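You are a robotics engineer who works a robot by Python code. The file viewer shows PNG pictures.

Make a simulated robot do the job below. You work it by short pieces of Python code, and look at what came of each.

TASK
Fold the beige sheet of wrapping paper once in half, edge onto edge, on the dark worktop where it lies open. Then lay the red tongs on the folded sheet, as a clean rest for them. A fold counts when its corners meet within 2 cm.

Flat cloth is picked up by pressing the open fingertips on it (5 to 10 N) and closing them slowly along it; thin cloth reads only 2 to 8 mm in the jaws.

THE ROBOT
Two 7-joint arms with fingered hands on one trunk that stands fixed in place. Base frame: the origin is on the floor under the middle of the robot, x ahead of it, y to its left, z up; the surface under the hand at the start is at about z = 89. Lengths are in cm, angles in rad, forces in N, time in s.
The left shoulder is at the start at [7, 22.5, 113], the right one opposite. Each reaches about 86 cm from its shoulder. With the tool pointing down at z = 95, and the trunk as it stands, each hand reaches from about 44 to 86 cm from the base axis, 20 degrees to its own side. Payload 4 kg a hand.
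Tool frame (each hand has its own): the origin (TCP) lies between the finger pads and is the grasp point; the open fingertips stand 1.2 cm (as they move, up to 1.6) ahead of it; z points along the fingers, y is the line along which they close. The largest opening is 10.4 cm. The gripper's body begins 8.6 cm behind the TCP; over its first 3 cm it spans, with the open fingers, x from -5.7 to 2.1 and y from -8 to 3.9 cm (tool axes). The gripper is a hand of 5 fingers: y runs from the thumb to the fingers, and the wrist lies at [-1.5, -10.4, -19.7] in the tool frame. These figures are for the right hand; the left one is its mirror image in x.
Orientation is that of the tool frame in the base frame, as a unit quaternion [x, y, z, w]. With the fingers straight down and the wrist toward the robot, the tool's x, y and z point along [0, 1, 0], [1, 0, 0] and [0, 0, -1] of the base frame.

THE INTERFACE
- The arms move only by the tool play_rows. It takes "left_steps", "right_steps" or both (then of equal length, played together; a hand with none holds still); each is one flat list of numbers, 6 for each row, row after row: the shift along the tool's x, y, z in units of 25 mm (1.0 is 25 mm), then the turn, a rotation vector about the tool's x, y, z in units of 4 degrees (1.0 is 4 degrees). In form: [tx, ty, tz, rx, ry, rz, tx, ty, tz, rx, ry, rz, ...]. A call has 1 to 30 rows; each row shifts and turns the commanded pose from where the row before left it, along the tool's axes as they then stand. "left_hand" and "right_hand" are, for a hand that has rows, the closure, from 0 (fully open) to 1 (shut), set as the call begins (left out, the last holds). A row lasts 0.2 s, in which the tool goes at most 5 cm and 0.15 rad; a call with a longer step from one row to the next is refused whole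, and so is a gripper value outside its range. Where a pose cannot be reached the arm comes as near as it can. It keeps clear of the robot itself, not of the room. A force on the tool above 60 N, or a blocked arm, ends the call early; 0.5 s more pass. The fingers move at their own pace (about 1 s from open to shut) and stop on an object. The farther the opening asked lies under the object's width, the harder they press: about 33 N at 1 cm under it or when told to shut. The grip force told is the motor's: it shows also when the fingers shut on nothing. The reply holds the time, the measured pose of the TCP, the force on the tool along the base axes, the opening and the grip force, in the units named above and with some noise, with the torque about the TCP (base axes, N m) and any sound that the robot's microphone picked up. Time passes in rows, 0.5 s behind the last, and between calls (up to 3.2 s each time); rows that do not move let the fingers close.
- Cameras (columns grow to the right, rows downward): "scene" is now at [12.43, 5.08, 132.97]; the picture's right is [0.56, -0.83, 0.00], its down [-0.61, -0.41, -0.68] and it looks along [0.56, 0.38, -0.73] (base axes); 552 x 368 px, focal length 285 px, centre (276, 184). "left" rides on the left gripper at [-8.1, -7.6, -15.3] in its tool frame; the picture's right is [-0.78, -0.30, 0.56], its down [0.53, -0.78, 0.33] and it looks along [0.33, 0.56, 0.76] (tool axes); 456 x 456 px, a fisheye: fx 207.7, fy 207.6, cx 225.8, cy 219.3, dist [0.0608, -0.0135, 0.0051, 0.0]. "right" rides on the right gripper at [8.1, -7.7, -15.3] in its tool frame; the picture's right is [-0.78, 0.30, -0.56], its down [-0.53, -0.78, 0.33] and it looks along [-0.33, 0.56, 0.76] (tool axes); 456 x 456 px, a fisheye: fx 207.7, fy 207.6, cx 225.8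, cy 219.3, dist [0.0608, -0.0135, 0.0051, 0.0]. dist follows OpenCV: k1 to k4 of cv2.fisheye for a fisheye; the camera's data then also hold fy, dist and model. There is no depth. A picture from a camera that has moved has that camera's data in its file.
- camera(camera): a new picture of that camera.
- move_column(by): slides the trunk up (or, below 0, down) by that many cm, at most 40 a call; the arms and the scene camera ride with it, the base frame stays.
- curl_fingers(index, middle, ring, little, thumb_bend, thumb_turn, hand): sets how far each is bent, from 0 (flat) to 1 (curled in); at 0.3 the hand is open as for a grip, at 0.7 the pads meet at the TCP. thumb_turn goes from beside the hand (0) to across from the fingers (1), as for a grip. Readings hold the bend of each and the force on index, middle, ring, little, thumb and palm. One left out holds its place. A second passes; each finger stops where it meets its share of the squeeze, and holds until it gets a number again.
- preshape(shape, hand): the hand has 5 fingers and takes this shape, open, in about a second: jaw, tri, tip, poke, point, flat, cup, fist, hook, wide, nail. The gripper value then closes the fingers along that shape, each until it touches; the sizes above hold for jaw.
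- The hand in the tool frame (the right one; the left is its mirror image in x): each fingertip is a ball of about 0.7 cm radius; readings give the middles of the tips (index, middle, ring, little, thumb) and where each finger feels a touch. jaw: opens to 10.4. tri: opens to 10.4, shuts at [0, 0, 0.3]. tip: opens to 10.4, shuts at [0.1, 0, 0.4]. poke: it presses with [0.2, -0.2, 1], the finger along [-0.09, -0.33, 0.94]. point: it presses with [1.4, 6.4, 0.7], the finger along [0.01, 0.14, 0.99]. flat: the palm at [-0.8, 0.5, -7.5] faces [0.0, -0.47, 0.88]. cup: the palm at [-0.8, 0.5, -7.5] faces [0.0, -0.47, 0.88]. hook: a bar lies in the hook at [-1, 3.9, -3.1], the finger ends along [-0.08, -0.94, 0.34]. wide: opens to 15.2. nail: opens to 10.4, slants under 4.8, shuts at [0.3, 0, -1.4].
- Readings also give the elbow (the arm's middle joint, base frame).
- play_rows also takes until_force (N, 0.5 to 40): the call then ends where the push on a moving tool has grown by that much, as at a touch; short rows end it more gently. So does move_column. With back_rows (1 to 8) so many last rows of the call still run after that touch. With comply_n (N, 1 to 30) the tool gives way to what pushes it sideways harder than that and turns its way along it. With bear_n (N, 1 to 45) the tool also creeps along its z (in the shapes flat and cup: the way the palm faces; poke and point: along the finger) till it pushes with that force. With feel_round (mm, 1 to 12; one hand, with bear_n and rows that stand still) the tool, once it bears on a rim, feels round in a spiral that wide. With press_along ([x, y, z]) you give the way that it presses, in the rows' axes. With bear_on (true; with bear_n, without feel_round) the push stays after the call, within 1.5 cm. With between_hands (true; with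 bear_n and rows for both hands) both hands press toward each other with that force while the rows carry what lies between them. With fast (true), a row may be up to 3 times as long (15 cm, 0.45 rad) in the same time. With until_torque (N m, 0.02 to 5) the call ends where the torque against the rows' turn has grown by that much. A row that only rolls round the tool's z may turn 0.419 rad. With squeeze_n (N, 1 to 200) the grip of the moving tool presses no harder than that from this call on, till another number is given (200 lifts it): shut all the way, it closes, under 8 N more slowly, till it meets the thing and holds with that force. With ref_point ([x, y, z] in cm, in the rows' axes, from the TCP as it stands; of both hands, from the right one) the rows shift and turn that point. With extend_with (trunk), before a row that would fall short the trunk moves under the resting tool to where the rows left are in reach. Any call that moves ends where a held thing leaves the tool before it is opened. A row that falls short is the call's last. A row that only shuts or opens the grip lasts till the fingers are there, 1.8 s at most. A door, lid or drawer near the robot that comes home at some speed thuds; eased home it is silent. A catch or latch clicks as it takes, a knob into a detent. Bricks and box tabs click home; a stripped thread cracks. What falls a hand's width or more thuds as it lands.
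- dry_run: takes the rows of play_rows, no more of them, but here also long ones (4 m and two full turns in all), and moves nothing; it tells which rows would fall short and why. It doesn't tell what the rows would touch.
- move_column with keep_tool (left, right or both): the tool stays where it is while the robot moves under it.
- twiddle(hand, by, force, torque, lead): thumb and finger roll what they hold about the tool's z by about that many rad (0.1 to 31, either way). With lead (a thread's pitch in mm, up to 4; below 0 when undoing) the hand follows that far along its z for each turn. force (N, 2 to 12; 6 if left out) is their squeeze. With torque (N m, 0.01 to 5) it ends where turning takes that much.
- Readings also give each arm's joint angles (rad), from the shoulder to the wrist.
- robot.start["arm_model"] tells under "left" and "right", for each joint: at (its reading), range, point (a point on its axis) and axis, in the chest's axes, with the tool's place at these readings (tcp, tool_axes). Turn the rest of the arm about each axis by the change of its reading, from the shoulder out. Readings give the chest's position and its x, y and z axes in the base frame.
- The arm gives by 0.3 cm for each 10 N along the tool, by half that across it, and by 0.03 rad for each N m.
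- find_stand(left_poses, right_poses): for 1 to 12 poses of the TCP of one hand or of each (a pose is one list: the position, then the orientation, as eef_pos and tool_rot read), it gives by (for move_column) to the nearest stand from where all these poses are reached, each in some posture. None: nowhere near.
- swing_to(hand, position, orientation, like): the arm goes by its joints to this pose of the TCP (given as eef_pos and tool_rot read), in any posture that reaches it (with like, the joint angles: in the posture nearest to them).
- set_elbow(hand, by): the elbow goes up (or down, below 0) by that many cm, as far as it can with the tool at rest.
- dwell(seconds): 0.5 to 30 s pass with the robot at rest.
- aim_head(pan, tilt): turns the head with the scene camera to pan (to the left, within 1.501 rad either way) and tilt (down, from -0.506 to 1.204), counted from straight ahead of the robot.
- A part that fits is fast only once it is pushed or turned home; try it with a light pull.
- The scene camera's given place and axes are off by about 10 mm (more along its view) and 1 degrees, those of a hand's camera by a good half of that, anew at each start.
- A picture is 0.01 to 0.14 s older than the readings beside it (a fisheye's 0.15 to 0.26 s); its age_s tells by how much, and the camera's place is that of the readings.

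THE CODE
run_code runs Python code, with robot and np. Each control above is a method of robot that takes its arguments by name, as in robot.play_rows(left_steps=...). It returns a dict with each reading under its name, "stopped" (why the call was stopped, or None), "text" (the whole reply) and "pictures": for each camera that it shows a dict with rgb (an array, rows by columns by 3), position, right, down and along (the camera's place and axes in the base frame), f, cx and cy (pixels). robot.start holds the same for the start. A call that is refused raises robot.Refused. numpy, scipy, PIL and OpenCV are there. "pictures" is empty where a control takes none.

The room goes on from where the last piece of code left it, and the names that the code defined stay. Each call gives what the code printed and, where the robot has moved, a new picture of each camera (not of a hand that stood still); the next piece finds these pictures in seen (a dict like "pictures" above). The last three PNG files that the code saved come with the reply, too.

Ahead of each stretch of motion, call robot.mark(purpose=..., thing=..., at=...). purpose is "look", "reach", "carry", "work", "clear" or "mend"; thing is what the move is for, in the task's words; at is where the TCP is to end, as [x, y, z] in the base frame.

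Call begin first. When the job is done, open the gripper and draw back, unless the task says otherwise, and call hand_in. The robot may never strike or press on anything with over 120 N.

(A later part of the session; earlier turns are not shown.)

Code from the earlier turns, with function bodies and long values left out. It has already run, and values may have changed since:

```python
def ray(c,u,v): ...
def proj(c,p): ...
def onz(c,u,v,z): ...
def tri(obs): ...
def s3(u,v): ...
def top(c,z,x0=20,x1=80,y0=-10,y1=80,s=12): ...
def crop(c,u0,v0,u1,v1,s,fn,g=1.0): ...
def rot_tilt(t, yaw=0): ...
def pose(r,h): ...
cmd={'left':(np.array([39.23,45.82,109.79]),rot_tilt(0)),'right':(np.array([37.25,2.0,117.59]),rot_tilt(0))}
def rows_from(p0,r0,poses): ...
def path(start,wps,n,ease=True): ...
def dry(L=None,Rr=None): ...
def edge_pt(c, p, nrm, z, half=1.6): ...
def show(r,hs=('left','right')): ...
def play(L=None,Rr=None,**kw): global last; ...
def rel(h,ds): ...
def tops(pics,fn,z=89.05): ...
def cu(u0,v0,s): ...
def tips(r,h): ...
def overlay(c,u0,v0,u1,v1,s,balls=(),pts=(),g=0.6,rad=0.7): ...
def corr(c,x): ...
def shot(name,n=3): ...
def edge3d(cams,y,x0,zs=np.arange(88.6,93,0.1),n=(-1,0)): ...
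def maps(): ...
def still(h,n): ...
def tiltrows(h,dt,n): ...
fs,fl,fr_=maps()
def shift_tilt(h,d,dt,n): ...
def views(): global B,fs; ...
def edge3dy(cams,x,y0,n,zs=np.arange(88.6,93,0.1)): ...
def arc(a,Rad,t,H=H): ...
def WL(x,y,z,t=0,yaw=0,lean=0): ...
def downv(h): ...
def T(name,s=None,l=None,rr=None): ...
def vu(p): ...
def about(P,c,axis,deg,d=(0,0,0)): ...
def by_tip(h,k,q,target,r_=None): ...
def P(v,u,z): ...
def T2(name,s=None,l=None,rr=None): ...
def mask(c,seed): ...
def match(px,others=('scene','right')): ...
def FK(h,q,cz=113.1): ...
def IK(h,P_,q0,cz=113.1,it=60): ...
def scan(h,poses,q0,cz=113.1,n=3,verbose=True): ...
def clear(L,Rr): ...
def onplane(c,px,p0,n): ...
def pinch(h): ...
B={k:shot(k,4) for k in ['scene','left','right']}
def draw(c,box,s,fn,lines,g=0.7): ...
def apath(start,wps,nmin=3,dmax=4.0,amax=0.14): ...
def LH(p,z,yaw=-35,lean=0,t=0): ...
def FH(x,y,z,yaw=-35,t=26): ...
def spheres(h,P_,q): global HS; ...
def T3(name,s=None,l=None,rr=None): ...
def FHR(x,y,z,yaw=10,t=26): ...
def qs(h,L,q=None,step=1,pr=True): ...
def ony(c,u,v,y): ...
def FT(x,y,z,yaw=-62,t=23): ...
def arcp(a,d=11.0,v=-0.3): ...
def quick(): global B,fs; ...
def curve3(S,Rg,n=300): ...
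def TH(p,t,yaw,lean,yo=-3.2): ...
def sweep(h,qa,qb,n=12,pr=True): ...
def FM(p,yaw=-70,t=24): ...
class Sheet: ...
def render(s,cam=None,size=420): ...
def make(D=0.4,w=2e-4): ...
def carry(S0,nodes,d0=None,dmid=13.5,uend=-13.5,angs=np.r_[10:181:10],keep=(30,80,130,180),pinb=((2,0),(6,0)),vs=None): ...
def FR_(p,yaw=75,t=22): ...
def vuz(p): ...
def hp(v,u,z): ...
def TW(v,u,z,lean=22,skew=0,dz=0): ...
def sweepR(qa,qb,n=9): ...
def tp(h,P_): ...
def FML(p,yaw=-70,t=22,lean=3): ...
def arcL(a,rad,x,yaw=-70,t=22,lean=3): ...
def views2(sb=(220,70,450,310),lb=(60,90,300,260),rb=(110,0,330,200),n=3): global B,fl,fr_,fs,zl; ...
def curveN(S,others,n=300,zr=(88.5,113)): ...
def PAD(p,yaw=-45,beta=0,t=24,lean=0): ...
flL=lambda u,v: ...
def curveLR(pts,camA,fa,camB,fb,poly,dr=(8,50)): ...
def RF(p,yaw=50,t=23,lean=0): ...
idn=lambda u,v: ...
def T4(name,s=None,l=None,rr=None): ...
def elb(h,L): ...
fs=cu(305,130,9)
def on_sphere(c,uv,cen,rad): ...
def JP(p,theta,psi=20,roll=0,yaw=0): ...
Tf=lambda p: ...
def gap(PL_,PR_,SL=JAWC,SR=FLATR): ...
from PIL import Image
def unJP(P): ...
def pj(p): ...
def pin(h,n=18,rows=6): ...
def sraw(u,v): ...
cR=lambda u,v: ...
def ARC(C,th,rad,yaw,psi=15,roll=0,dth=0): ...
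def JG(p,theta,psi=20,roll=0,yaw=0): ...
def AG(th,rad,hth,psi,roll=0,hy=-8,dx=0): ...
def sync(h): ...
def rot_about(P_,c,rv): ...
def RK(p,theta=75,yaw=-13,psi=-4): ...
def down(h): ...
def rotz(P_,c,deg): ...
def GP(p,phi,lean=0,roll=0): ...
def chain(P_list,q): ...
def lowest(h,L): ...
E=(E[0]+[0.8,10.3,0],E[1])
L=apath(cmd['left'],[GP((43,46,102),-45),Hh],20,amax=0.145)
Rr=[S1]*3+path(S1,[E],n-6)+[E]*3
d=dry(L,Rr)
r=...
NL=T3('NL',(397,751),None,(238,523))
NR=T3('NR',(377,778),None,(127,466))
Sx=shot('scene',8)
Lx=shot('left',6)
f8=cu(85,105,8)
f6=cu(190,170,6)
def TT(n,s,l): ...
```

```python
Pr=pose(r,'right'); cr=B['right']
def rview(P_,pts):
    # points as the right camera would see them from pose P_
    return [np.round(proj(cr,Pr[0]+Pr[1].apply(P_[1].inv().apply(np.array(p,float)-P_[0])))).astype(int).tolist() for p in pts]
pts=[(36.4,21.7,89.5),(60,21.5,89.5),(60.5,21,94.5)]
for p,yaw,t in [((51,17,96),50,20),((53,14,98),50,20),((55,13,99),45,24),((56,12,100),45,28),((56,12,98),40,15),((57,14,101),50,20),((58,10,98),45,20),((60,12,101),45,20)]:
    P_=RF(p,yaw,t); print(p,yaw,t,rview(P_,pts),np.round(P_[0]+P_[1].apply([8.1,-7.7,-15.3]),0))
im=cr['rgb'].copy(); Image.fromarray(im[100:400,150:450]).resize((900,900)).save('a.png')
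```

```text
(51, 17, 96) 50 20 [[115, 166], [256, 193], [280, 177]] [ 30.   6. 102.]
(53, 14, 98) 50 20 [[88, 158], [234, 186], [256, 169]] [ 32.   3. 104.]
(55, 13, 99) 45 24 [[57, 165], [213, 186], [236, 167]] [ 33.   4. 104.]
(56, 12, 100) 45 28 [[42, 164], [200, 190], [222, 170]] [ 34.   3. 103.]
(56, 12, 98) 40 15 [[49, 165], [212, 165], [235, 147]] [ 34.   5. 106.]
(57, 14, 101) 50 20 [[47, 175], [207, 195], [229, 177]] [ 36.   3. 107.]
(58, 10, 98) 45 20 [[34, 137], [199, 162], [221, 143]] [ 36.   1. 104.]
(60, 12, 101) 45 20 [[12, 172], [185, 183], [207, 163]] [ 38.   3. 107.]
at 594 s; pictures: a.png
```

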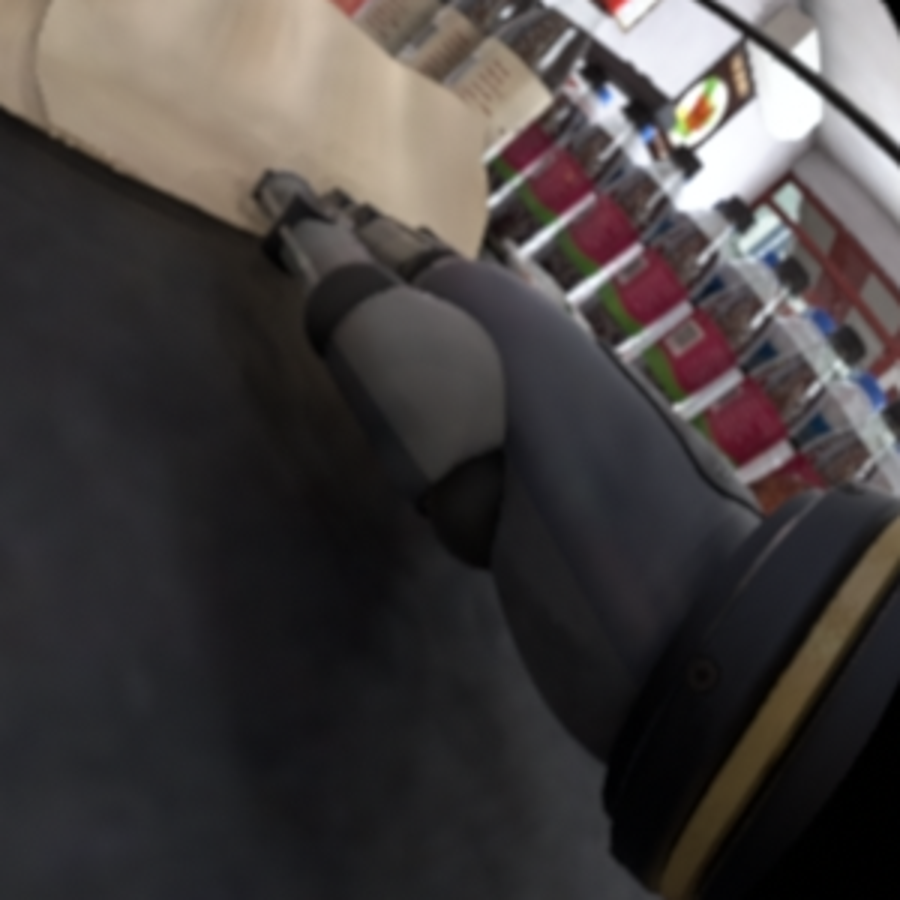

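```python
cs=B['scene']['position']
for p,yaw,t in [((56,12,97.5),45,20),((59,12,97),60,20),((59,10,95),62,20),((59,8,95),62,20),((59,10,98),65,20),((58,9,96),58,20),((59,6,94),65,20),((58,12,99),62,20)]:
    P_=RF(p,yaw,t); c_=P_[0]+P_[1].apply([8.1,-7.7,-15.3]); a=np.array(pts[1])-c_; b=np.array(pts[1])-cs
    print(p,yaw,t,rview(P_,pts),np.round(c_,0),'angle',round(np.degrees(np.arccos(a@b/np.linalg.norm(a)/np.linalg.norm(b)))),'dist',round(np.linalg.norm(a)),elb('right',apath(cmd['right'],[P_],6))[1:])
```

```text
(56, 12, 97.5) 45 20 [[53, 147], [215, 171], [238, 152]] [ 34.   3. 104.] angle 21 dist 35 (array([ 1.14,  0.51, -1.33,  2.1 , -2.59,  1.04, -2.29]), np.float64(0.0))
(59, 12, 97) 60 20 [[57, 113], [216, 171], [239, 151]] [ 40.  -2. 103.] angle 31 dist 34 (array([ 1.49,  0.59, -1.69,  1.85, -2.09,  0.48, -2.65]), np.float64(0.0))
(59, 10, 95) 62 20 [[71, 90], [222, 155], [245, 136]] [ 41.  -5. 101.] angle 36 dist 35 (array([ 1.64,  0.61, -1.94,  1.83, -2.03,  0.27, -2.65]), np.float64(0.0))
(59, 8, 95) 62 20 [[76, 84], [219, 148], [241, 129]] [ 41.  -7. 101.] angle 38 dist 36 (array([ 1.72,  0.63, -2.05,  1.84, -2.  ,  0.19, -2.65]), np.float64(0.0))
(59, 10, 98) 65 20 [[72, 109], [214, 169], [235, 151]] [ 41.  -6. 104.] angle 35 dist 36 (array([ 2.  ,  0.45, -2.34,  1.81, -1.92, -0.04, -2.51]), np.float64(0.01))
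(58, 9, 96) 58 20 [[69, 99], [217, 156], [239, 137]] [ 39.  -5. 102.] angle 34 dist 36 (array([ 1.41,  0.69, -1.63,  1.94, -2.17,  0.52, -2.63]), np.float64(0.0))
(59, 6, 94) 65 20 [[90, 73], [223, 140], [244, 121]] [ 41. -10. 100.] angle 42 dist 38 (array([ 1.91,  0.56, -2.35,  1.8 , -2.14, -0.08, -2.43]), np.float64(0.01))
(58, 12, 99) 62 20 [[66, 128], [215, 181], [237, 164]] [ 40.  -3. 105.] angle 29 dist 35 (array([ 1.64,  0.6 , -1.81,  1.87, -1.99,  0.41, -2.66]), np.float64(0.0))
at 594 s; pictures: none, as the robot has not moved
```

```python
G=GP((41.75,60.3,91.2),37.8)
mr=tp('right',cmd['right'])[1]
Rw=RF((58.5,10,96),58,20)
Rr=apath(cmd['right'],[RF((mr[0],mr[1],93),64,20),RF((52.4,24.5,97),63,20),RF((56,16,97.5),60,20),Rw],13,dmax=3.2); n=len(Rr)
L=path(cmd['left'],[GP((41.7,60.4,95),38),G],n-2)+[G]*2
d=dry(L,Rr); print(n,d[:700]); print(elb('right',Rr))
robot.mark(purpose='reach',thing='red tongs',at=[float(x) for x in G[0]])
if 'short' not in d:
    r=play(L,Rr); show(r); print(tips(r,'left'))
views2((200,70,420,260),(100,130,380,400),(50,40,270,220),4)
```

```text
13 every row is in reach
left fingertips at the last pose, as now bent (base frame): [[45.8, 62.6, 90.7], [44.7, 64.0, 90.7], [43.8, 65.3, 91.1], [43.0, 66.6, 92.5], [38.0, 57.4, 90.8]]
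right fingertips at the last pose, as now bent (base frame): [[55.9, 10.3, 96.1], [58.5, 10.0, 96.0], [59.7, 8.1, 96.3], [60.3, 4.7, 96.6], [51.1, 7.9, 96.9]]
([[37.0, -29.0, 102.0], [38.0, -29.0, 105.0], [38.0, -33.0, 107.0], [35.0, -39.0, 108.0], [34.0, -41.0, 108.0], [34.0, -41.0, 108.0]], array([ 1.38,  0.65, -1.59,  1.91, -2.17,  0.55, -2.65]), np.float64(0.0))
t 597.2 stopped None
left pos [41.78 60.34 91.09] cmd [41.75 60.3  91.2 ] roterr deg [-0.2  -0.16 -0.16] F [-0.8, 0.0, 0.5] M [-0.01, 0.0, -0.01] w 7.74 gf 0.1
   ff [0.0, 0.1, 0.0, 0.0, 0.0, 0.1] tips [[-0.56, 4.62, 0.4], [1.1, 4.51, 0.48], [2.65, 4.76, -0.08], [4.23, 4.79, -1.41], [0.0, -4.69, 0.3]] elbow [3.02, 54.44, 120.69]
right pos [52.56  2.61 90.59] cmd [52.64  2.69 90.51] roterr deg [-0.07 -0.24  0.02] F [-0.1, 0.2, 0.0] M [-0.02, 0.01, 0.0] w 0.0 gf 0.1
   ff [0.0, 0.0, 0.0, 0.1, 0.0, 0.1] tips [[1.03, 9.43, -2.19], [-0.99, 10.63, -1.93], [-3.19, 9.84, -2.49], [-5.55, 7.52, -3.69], [4.01, 5.66, -4.62]] elbow [33.78, -41.17, 108.2]
[[45.78 62.72 90.69]
 [44.68 63.96 90.6 ]
 [43.93 65.35 91.16]
 [42.99 66.62 92.48]
 [38.07 57.47 90.79]]
at 597 s; pictures: scene, right, left, a.png, b.png, c.png
```

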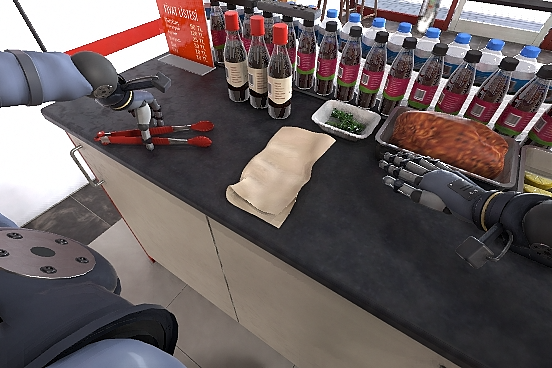

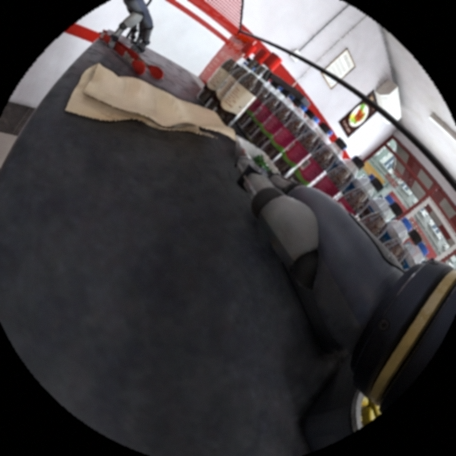

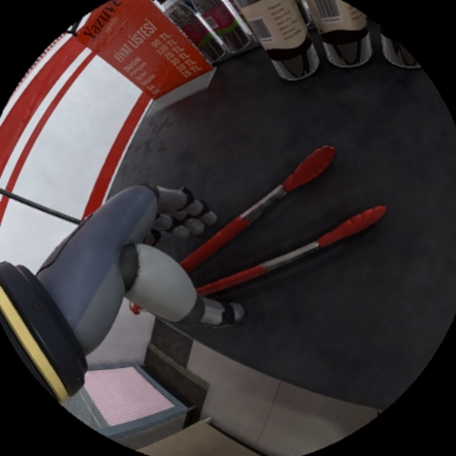

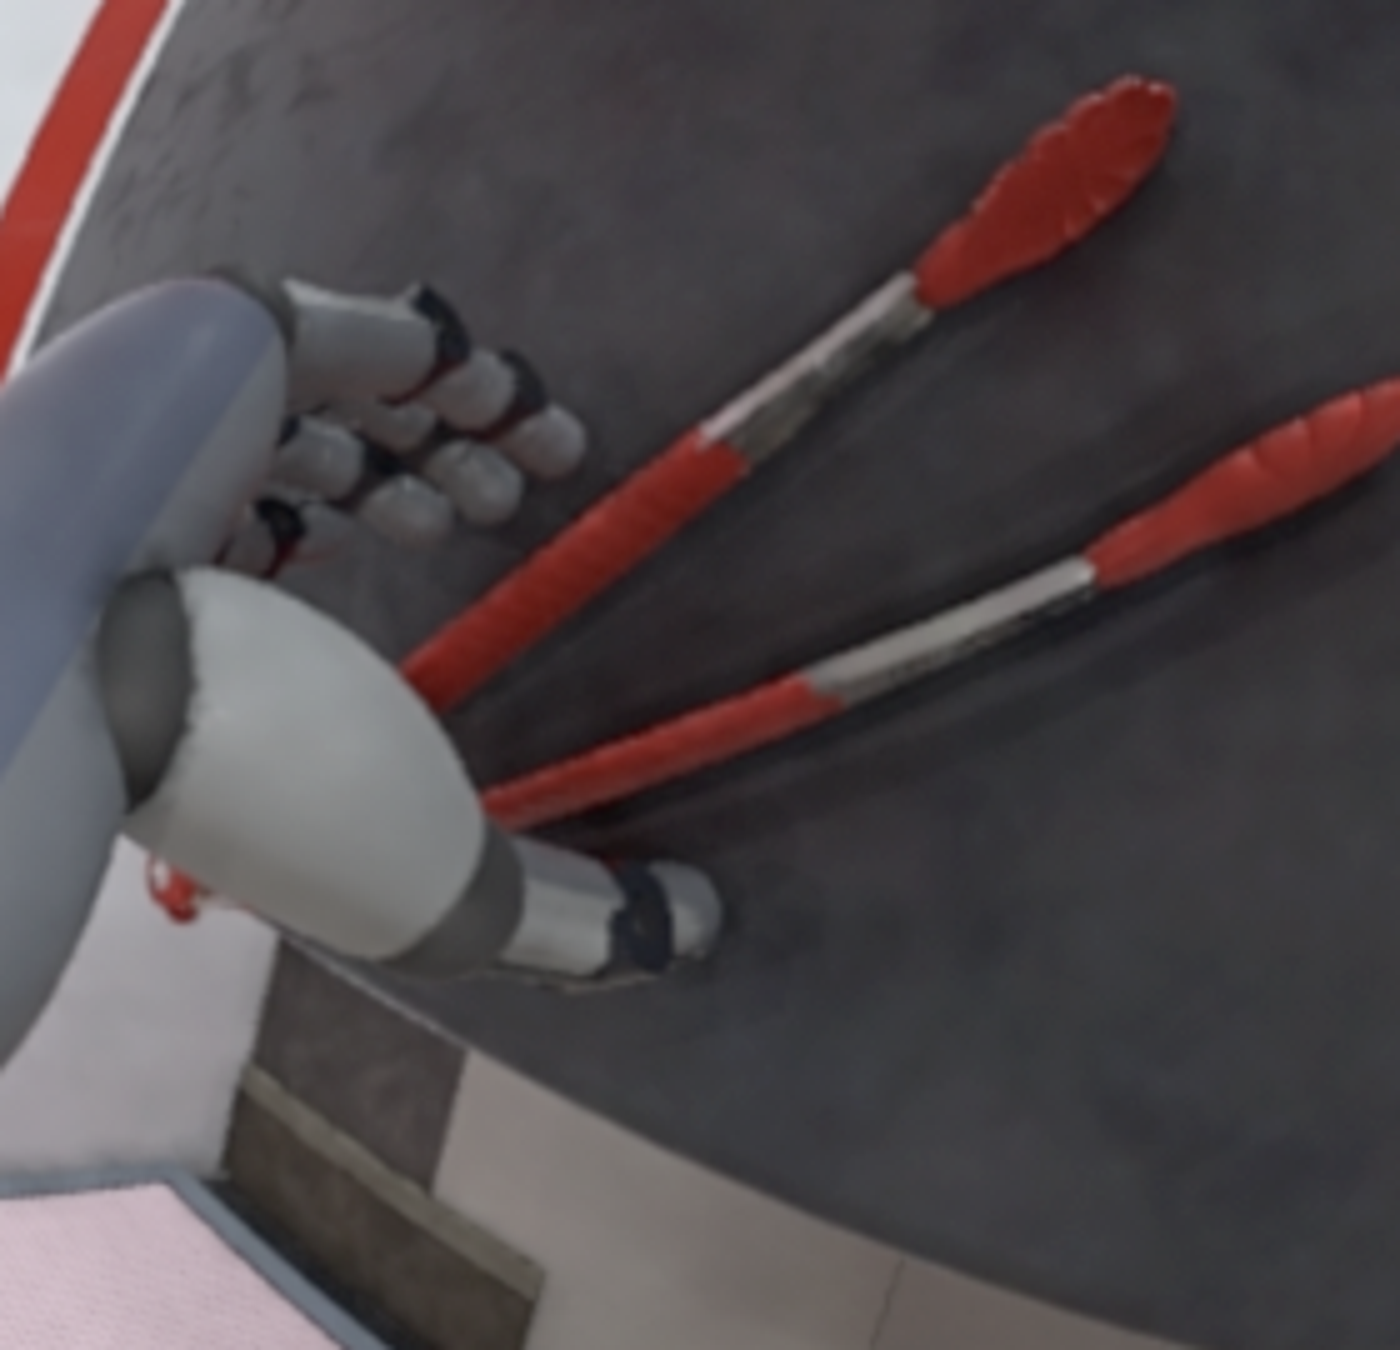

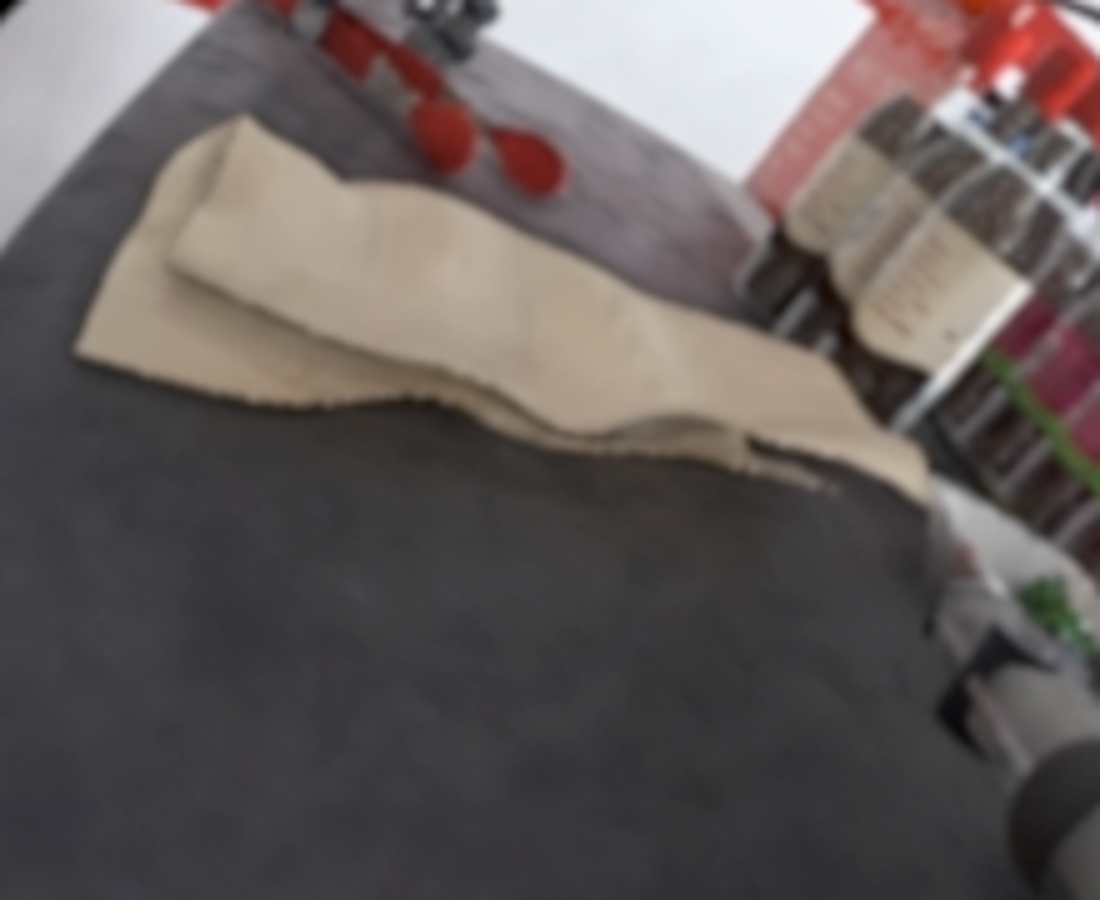

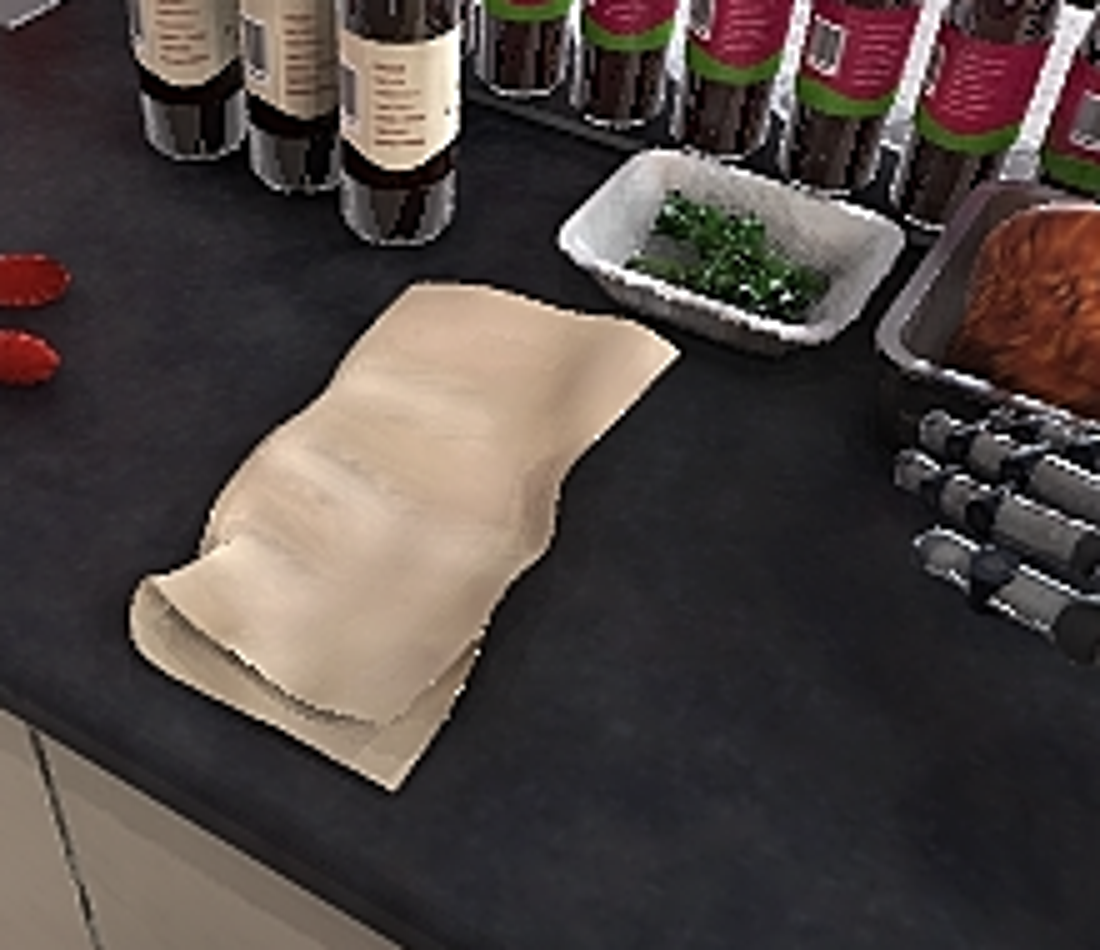

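```python
NL=T3('NL',(385,726),None,(170,263)); NR=T3('NR',(394,793),None,(75,352)); print(NL-NR)
FL=T3('FL',(681,352),None,(926,504))
T3('near fold',(153,576),None,(245,115)); T3('far fold',(413,284),None,(825,358))
for z in (89.2,89.6,90,90.5,91): 
    p=onz(B['right'],*fr_(840,493),z); print('FR',np.round(p,1),pj(p)[0],round(np.linalg.norm(p-NR),1))
print('flap edge');E_=curveN([(420,695),(455,660),(485,625),(505,592),(530,565),(552,535),(560,490),(580,460),(615,420),(650,385)],[(B['right'],fr_,[(170,263),(250,302),(340,343),(420,366),(470,378),(530,412),(580,435),(620,428),(680,415),(750,432),(830,458),(880,475),(926,504)])])
P_=np.vstack([NL,E_,FL]); print(np.linalg.norm(np.diff(P_,axis=0),axis=1).sum())
c=shot('right',10); crop(c,170,100,250,160,14,'a.png',0.8)
```

```text
NL [38.1 22.4 90.9] err 1.5
NR [36.8 21.3 88.8] err 0.1
[1.27 1.19 2.17]
FL [60.3 21.5 93.8] err 0.5
near fold [38.4 33.7 91.8] err 0.3
far fold [61.7 35.6 92. ] err 5.4
FR [64.6 31.1 89.2] [533, 313] 29.5
FR [63.9 30.  89.6] [544, 322] 28.4
FR [63.1 29.  90. ] [556, 331] 27.4
FR [62.1 27.7 90.5] [571, 342] 26.1
FR [61.1 26.3 91. ] [587, 354] 24.9
flap edge
(420, 695) [39.7 22.  91.1] [0.]
(455, 660) [41.9 21.8 90.9] [0.3]
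(485, 625) [44.  21.7 91. ] [0.2]
(505, 592) [45.9 21.9 91.1] [0.2]
(530, 565) [47.8 21.8 91. ] [0.1]
(552, 535) [49.8 21.9 91. ] [0.1]
(560, 490) [51.5 22.6 91.8] [0.1]
(580, 460) [52.8 22.4 92.6] [0.1]
(615, 420) [55.3 22.1 93.2] [0.1]
(650, 385) [57.5 21.7 93.8] [0.2]
23.085182537161153
at 597 s; pictures: a.png
```

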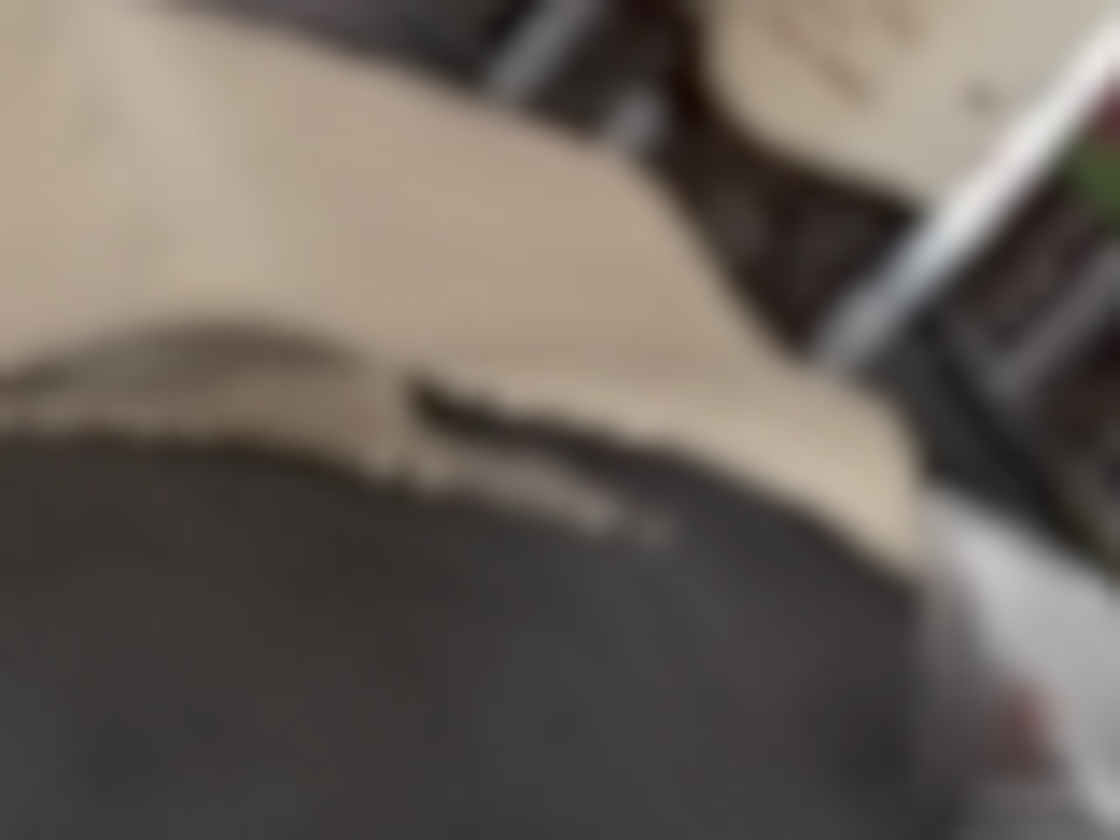

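```python
def ony(c,u,v,y):
    d=ray(c,u,v); return c['position']+d*(y-c['position'][1])/d[1]
be=[(75,352),(150,378),(250,403),(330,405),(400,398),(440,402),(500,435),(560,452),(650,455),(720,462),(790,480),(840,493)]
for y1 in (21.3,22.3,23.3):
    P_=np.array([ony(B['right'],*fr_(*uv),21.3+(y1-21.3)*i/11) for i,uv in enumerate(be)])
    print(y1,np.round(P_,1).tolist(),round(np.linalg.norm(np.diff(P_,axis=0),axis=1).sum(),1),pj(P_[-1])[0])
```

```text
21.3 [[36.8, 21.3, 88.7], [38.7, 21.3, 88.7], [41.3, 21.3, 88.8], [43.1, 21.3, 89.5], [44.7, 21.3, 90.3], [45.6, 21.3, 90.6], [47.5, 21.3, 90.3], [49.2, 21.3, 90.5], [51.5, 21.3, 91.5], [53.4, 21.3, 92.1], [55.7, 21.3, 92.6], [57.4, 21.3, 92.9]] 21.3 [654, 405]
22.3 [[36.8, 21.3, 88.7], [38.7, 21.4, 88.6], [41.3, 21.5, 88.7], [43.2, 21.6, 89.3], [44.8, 21.7, 90.1], [45.8, 21.8, 90.4], [47.7, 21.8, 90.1], [49.5, 21.9, 90.2], [51.9, 22.0, 91.1], [53.9, 22.1, 91.8], [56.3, 22.2, 92.2], [58.1, 22.3, 92.5]] 22.0 [640, 394]
23.3 [[36.8, 21.3, 88.7], [38.7, 21.5, 88.6], [41.3, 21.7, 88.6], [43.2, 21.8, 89.2], [44.8, 22.0, 89.9], [45.9, 22.2, 90.1], [47.9, 22.4, 89.8], [49.7, 22.6, 89.9], [52.2, 22.8, 90.8], [54.4, 22.9, 91.5], [56.9, 23.1, 91.9], [58.9, 23.3, 92.2]] 22.8 [626, 384]
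at 597 s; pictures: none, as the robot has not moved
```

```python
robot.mark(purpose='reach',thing='red tongs',at=[float(x) for x in G[0]])
r=play([G]*3,None,left_hand=1.0,squeeze_n=9); show(r,('left',)); print(tips(r,'left')); print(r['text'][:1500])
Sx=shot('scene',4); Lx=shot('left',4)
crop(Sx,85,95,225,165,8,'a.png',0.8); crop(Lx,110,120,410,370,4,'b.png',0.7)
```

```text
t 599.9 stopped None
left pos [41.87 60.28 91.03] cmd [41.75 60.3  91.2 ] roterr deg [-0.2  -0.16 -0.16] F [0.4, 0.6, 0.0] M [0.02, -0.03, 0.03] w 2.45 gf 9.2
   ff [2.3, 1.4, 0.0, 0.0, 3.4, 0.0] tips [[-0.54, 1.62, 0.33], [1.11, 1.47, 0.36], [2.68, 1.73, -0.02], [4.35, 1.52, -1.2], [0.02, -1.83, 0.22]] elbow [3.02, 54.44, 120.69]
[[43.48 60.84 90.7 ]
 [42.36 62.06 90.66]
 [41.6  63.46 91.04]
 [40.41 64.66 92.21]
 [40.41 59.18 90.81]]
t: 599.9
left_eef_pos: [41.87, 60.28, 91.03]
left_tool_rot: [0.441, 0.897, -0.001, 0.002]
left_contact_force: [0.4, 0.6, 0.0]
left_mean force: [-0.12, 0.13, -0.03]
left_moment: [0.02, -0.03, 0.03]
left_grip_width: 2.45
left_grasp_force: 9.2
left_shape: jaw
left_bend: [0.64, 0.64, 0.63, 0.66, 0.59, 1.0]
left_finger forces: [2.3, 1.4, 0.0, 0.0, 3.4, 0.0]
left_fingertips: [[-0.54, 1.62, 0.33], [1.11, 1.47, 0.36], [2.68, 1.73, -0.02], [4.35, 1.52, -1.2], [0.02, -1.83, 0.22]]
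left_touch: [[-0.64, 1.02, 0.39], [1.08, 0.93, 0.34], -, -, [0.01, -1.23, 0.11]]
left_joint angles: [0.648, 1.866, -0.949, 1.859, 1.154, -0.803, 1.016]
left_elbow: [3.02, 54.44, 120.69]
right_eef_pos: [52.53, 2.77, 90.53]
right_tool_rot: [0.271, 0.947, 0.166, 0.051]
right_contact_force: [-0.4, -0.1, -0.4]
right_mean force: [0.09, 0.02, -0.17]
right_moment: [-0.01, 0.05, 0.01]
right_grip_width: 0.0
right_grasp_force: 0.0
right_shape: flat
right_bend: [0.0, 0.0, 0.0, 0.01, 0.71, 0.0]
right_finger forces: [0.1, 0.0, 0.1, 0.0, 0.0, 0.0]
right_fingertips: [[1.03, 9.43, -2.19], [-0.99, 10.63, -1.93], [-3.19, 9.84, -2.49], [-5.55, 7.52, -3.69], [4.01, 5.66, -4.62]]
right_joint angles: [1.375, 0.656, -1.583, 1.916, -2.182, 0.559, -2.641]
right_elbow: [33.87, -41.04, 108.19]
left joints allow a turn about the tool's z of: [2.443, -1.396]
trunk travel left (down, up): [-62.9, 31.1]
chest position: [0.03, 0.06, 113.39]
chest axes: [[1.0, 0.0, -0.0002], [0.0, 1.0, -0.0003], [0.0002, 0.0003, 1.0]]
head pan, tilt: [0.599,
at 600 s; pictures: scene, left, a.png, b.png
```

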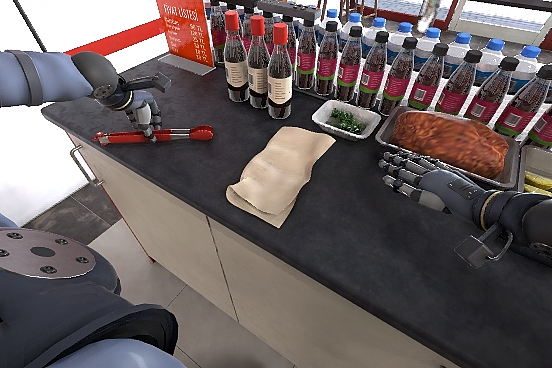

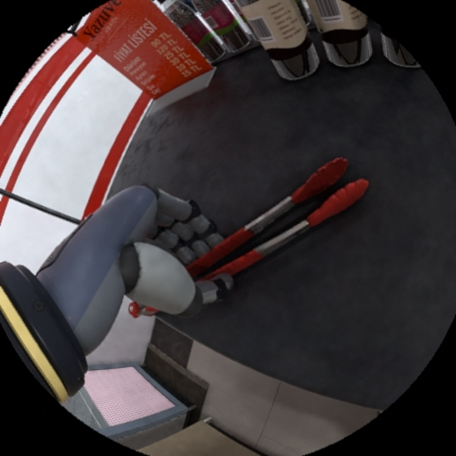

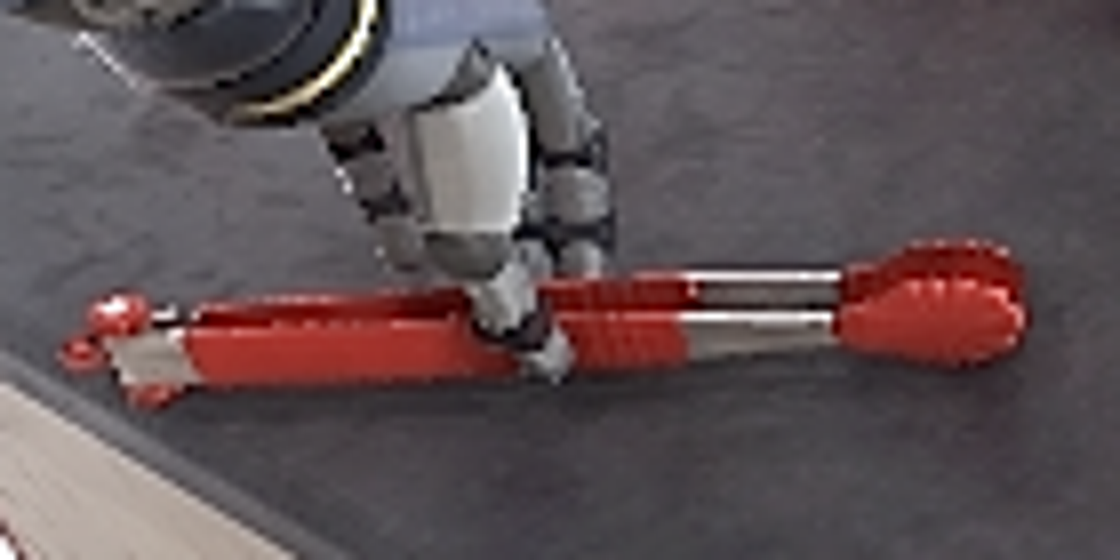

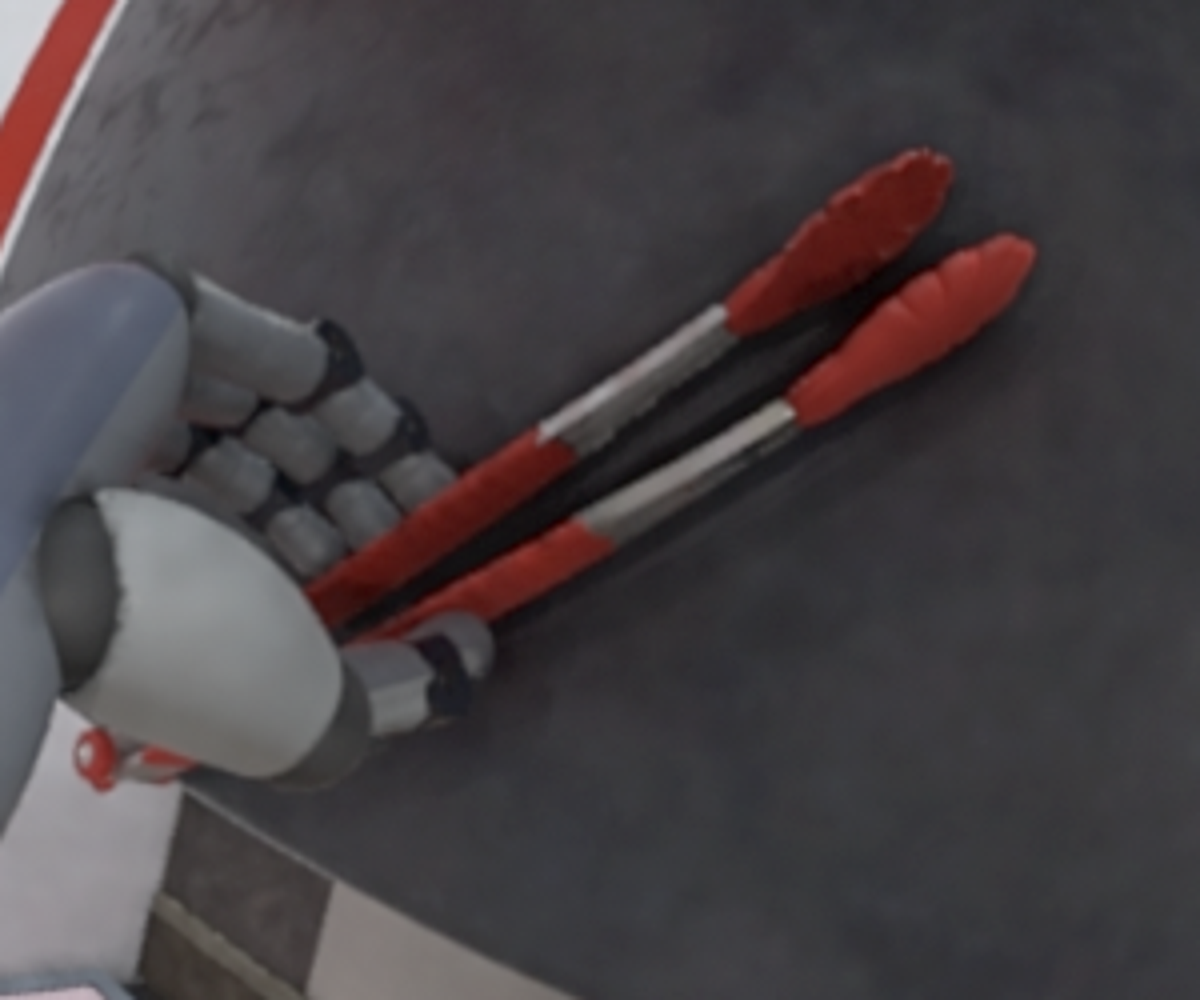

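```python
f8=cu(85,95,8); f6=cu(110,120,4)
Pg=pose(r,'left'); tl=lambda p: np.round(Pg[1].inv().apply(np.array(p)-Pg[0]),2)
t1=TT('near tip',(1028,318),(1035,248)); t2=onz(Lx,*f6(950,160),90.5)
s1=TT('near spoon start',(835,325),(793,412)); s2=TT('far spoon start',(838,280),(732,322))
hk=onz(Sx,*f8(148,395),89.3); hk2=onz(Sx,*f8(120,312),92.1); hk3=onz(Lx,*f6(92,758),92.1)
print('tips',tl(t1),tl(t2),'starts',tl(s1),tl(s2),'hinge',tl(hk),tl(hk2),tl(hk3))
ax=(t1+t2)/2-(hk+hk3)/2; print('axis',np.degrees(np.arctan2(ax[1],ax[0])))
Hv=GP((48.5,26.6,98.5),-90)
L=apath(cmd['left'],[GP((41.9,60.1,95.5),37),GP((43.5,52,100),5),GP((47,36,100.5),-58),Hv],22,amax=0.14); print(len(L))
print(dry(L,None)[:300]); clear(L,None); print(elb('left',L))
TG=np.array([[-14,0,0.5],[14.6,0,0.5]]); print([np.round(P_[0]+P_[1].apply(TG),0).tolist() for P_ in L[::3]])
```

```text
near tip [49.6 48.6 90.7] 0.9 | left on z=90.7 [49.5 48.6 90.7] scene [49.7 48.7 90.7]
near spoon start [46.  52.9 91.1] 0.1 | left on z=90.7 [46.1 53.  90.7] scene [46.3 53.3 90.7]
far spoon start [47.7 54.4 91.1] 0.8 | left on z=90.7 [47.9 54.5 90.7] scene [47.9 54.9 90.7]
tips [-13.97  -1.01   0.36] [-13.91   1.66   0.59] starts [-8.35 -1.26  0.01] [-8.21  0.99 -0.03] hinge [12.68 -0.8   1.67] [12.37 -0.42 -1.13] [11.96 -0.6  -1.12]
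axis -50.1297436617057
25
every row is in reach
left fingertips at the last pose, as now bent (base frame): [[47.8, 25.0, 98.2], [49.5, 25.1, 98.2], [51.1, 24.9, 98.5], [52.7, 25.1, 99.7], [48.4, 28.4, 98.3]]
gap between the arms: [39.4, 39.8, 40.2, 40.3, 40.1, 39.7, 39.3, 39.0, 38.6, 38.3, 36.2, 34.0, 31.8, 29.6, 27.5, 25.5, 23.7, 22.0, 20.4, 18.9, 17.5, 16.4, 15.2, 14.3, 13.6] 
lowest non-tip part: 93.7
([[3.0, 54.0, 121.0], [2.0, 54.0, 122.0], [2.0, 54.0, 122.0], [3.0, 55.0, 120.0], [6.0, 55.0, 116.0], [12.0, 55.0, 112.0], [18.0, 53.0, 108.0], [22.0, 51.0, 106.0], [25.0, 49.0, 105.0], [25.0, 49.0, 105.0]], array([ 1.06,  0.98, -0.69,  1.68,  1.87, -1.65, -0.9 ]), np.float64(0.0))
[[[50.0, 49.0, 92.0], [33.0, 72.0, 92.0]], [[50.0, 48.0, 96.0], [34.0, 72.0, 96.0]], [[47.0, 42.0, 99.0], [38.0, 69.0, 99.0]], [[43.0, 36.0, 100.0], [45.0, 65.0, 100.0]], [[39.0, 32.0, 100.0], [52.0, 58.0, 100.0]], [[36.0, 29.0, 100.0], [57.0, 49.0, 100.0]], [[35.0, 28.0, 100.0], [61.0, 39.0, 100.0]], [[34.0, 27.0, 99.0], [63.0, 32.0, 99.0]], [[34.0, 27.0, 98.0], [63.0, 27.0, 98.0]]]
at 600 s; pictures: scene
```

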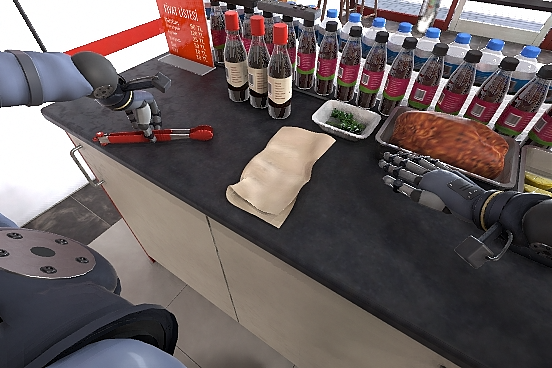

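```python
Hv=GP((48.5,26.4,98.3),-94)
L=apath(cmd['left'],[GP((41.9,60.1,95.5),37),GP((42.8,52,100),5),GP((45.2,36,100.5),-58),Hv],22,amax=0.14); print(len(L))
print([np.round(P_[0]+P_[1].apply(TG[1]),0).tolist() for P_ in L[12:]])
L=L+[Hv]*3
robot.mark(purpose='carry',thing='red tongs',at=[48.3,26.4,91.3])
if len(L)<=30 and 'short' not in dry(L,None):
    r=play(L,None); show(r,('left',)); print(r['left_mean force'],r['left_touch'])
views2((200,70,420,260),(150,60,450,330),(50,20,270,200),4)
```

```text
25
[[51.0, 57.0, 100.0], [52.0, 54.0, 100.0], [54.0, 51.0, 100.0], [56.0, 48.0, 100.0], [57.0, 44.0, 100.0], [59.0, 41.0, 100.0], [60.0, 38.0, 100.0], [61.0, 35.0, 99.0], [61.0, 33.0, 99.0], [62.0, 30.0, 99.0], [62.0, 28.0, 98.0], [63.0, 27.0, 98.0], [63.0, 25.0, 98.0]]
t 602.6 stopped stopped in row 11 (left hand): the held thing left the tool; the commanded pose is now the measured one
left pos [ 42.8   50.61 100.22] cmd [48.5 26.4 98.3] roterr deg [ 0.    0.13 92.87] F [0.2, -0.4, 0.0] M [-0.01, 0.03, 0.03] w 0.0 gf 3.2
   ff [0.1, 0.1, 0.0, 0.0, 0.0, 0.0] tips [[-0.63, 0.44, 0.4], [1.06, 0.34, 0.42], [2.74, 1.17, 0.01], [4.28, 0.64, -1.25], [0.1, -0.86, 0.35]] elbow [1.2, 54.59, 120.89]
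Traceback (most recent call last):
  File "code302", line 7, in <module>
    r=play(L,None); show(r,('left',)); print(r['left_mean force'],r['left_touch'])
                                             ~^^^^^^^^^^^^^^^^^^^
KeyError: 'left_mean force'
at 603 s; pictures: scene, left
```

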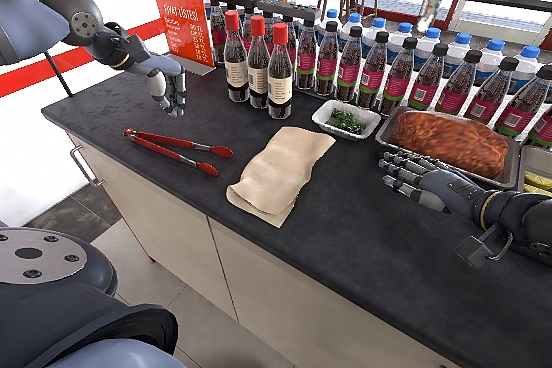

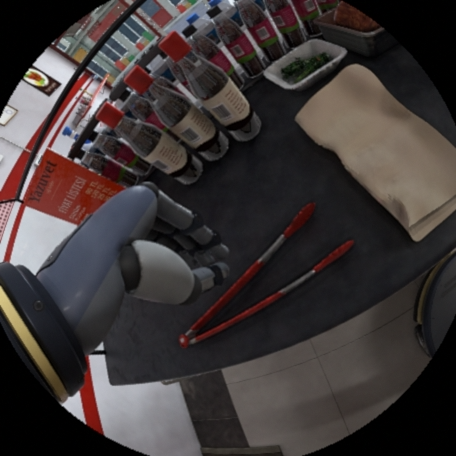

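```python
print([l for l in r['text'].split('\n') if not l.startswith('right')][:22], r['text'][-500:])
cmd['left']=pose(r,'left')
Sx=shot('scene',6); Lx=shot('left',6)
crop(Sx,110,115,250,195,8,'a.png',0.8); crop(Lx,160,180,380,370,5,'b.png',0.7)
```

```text
['t: 602.6', 'left_eef_pos: [42.8, 50.61, 100.22]', 'left_tool_rot: [0.714, 0.7, -0.001, 0.0]', 'left_contact_force: [0.2, -0.4, 0.0]', 'left_moment: [-0.01, 0.03, 0.03]', 'left_grip_width: 0.0', 'left_grasp_force: 3.2', 'left_shape: jaw', 'left_bend: [0.7, 0.71, 0.67, 0.71, 0.7, 1.0]', 'left_finger forces: [0.1, 0.1, 0.0, 0.0, 0.0, 0.0]', 'left_fingertips: [[-0.63, 0.44, 0.4], [1.06, 0.34, 0.42], [2.74, 1.17, 0.01], [4.28, 0.64, -1.25], [0.1, -0.86, 0.35]]', 'left_joint angles: [0.794, 1.897, -0.784, 1.934, 1.712, -0.885, 0.138]', 'left_elbow: [1.2, 54.59, 120.89]', "left joints allow a turn about the tool's z of: [1.745, -1.222]", 'trunk travel left (down, up): [-63.0, 31.0]', 'chest position: [-0.02, 0.05, 113.39]', 'chest axes: [[1.0, 0.0001, 0.0002], [-0.0001, 1.0, -0.0002], [-0.0002, 0.0002, 1.0]]', 'head pan, tilt: [0.599, 0.826]', 'stopped in row 11 (left hand): the held thing left the tool; the commanded pose is now the measured one'] 9], [4.01, 5.66, -4.62]]
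right_joint angles: [1.374, 0.656, -1.583, 1.916, -2.182, 0.559, -2.641]
right_elbow: [34.05, -41.11, 108.29]
left joints allow a turn about the tool's z of: [1.745, -1.222]
trunk travel left (down, up): [-63.0, 31.0]
chest position: [-0.02, 0.05, 113.39]
chest axes: [[1.0, 0.0001, 0.0002], [-0.0001, 1.0, -0.0002], [-0.0002, 0.0002, 1.0]]
head pan, tilt: [0.599, 0.826]
stopped in row 11 (left hand): the held thing left the tool; the commanded pose is now the measured one
at 603 s; pictures: a.png, b.png
```

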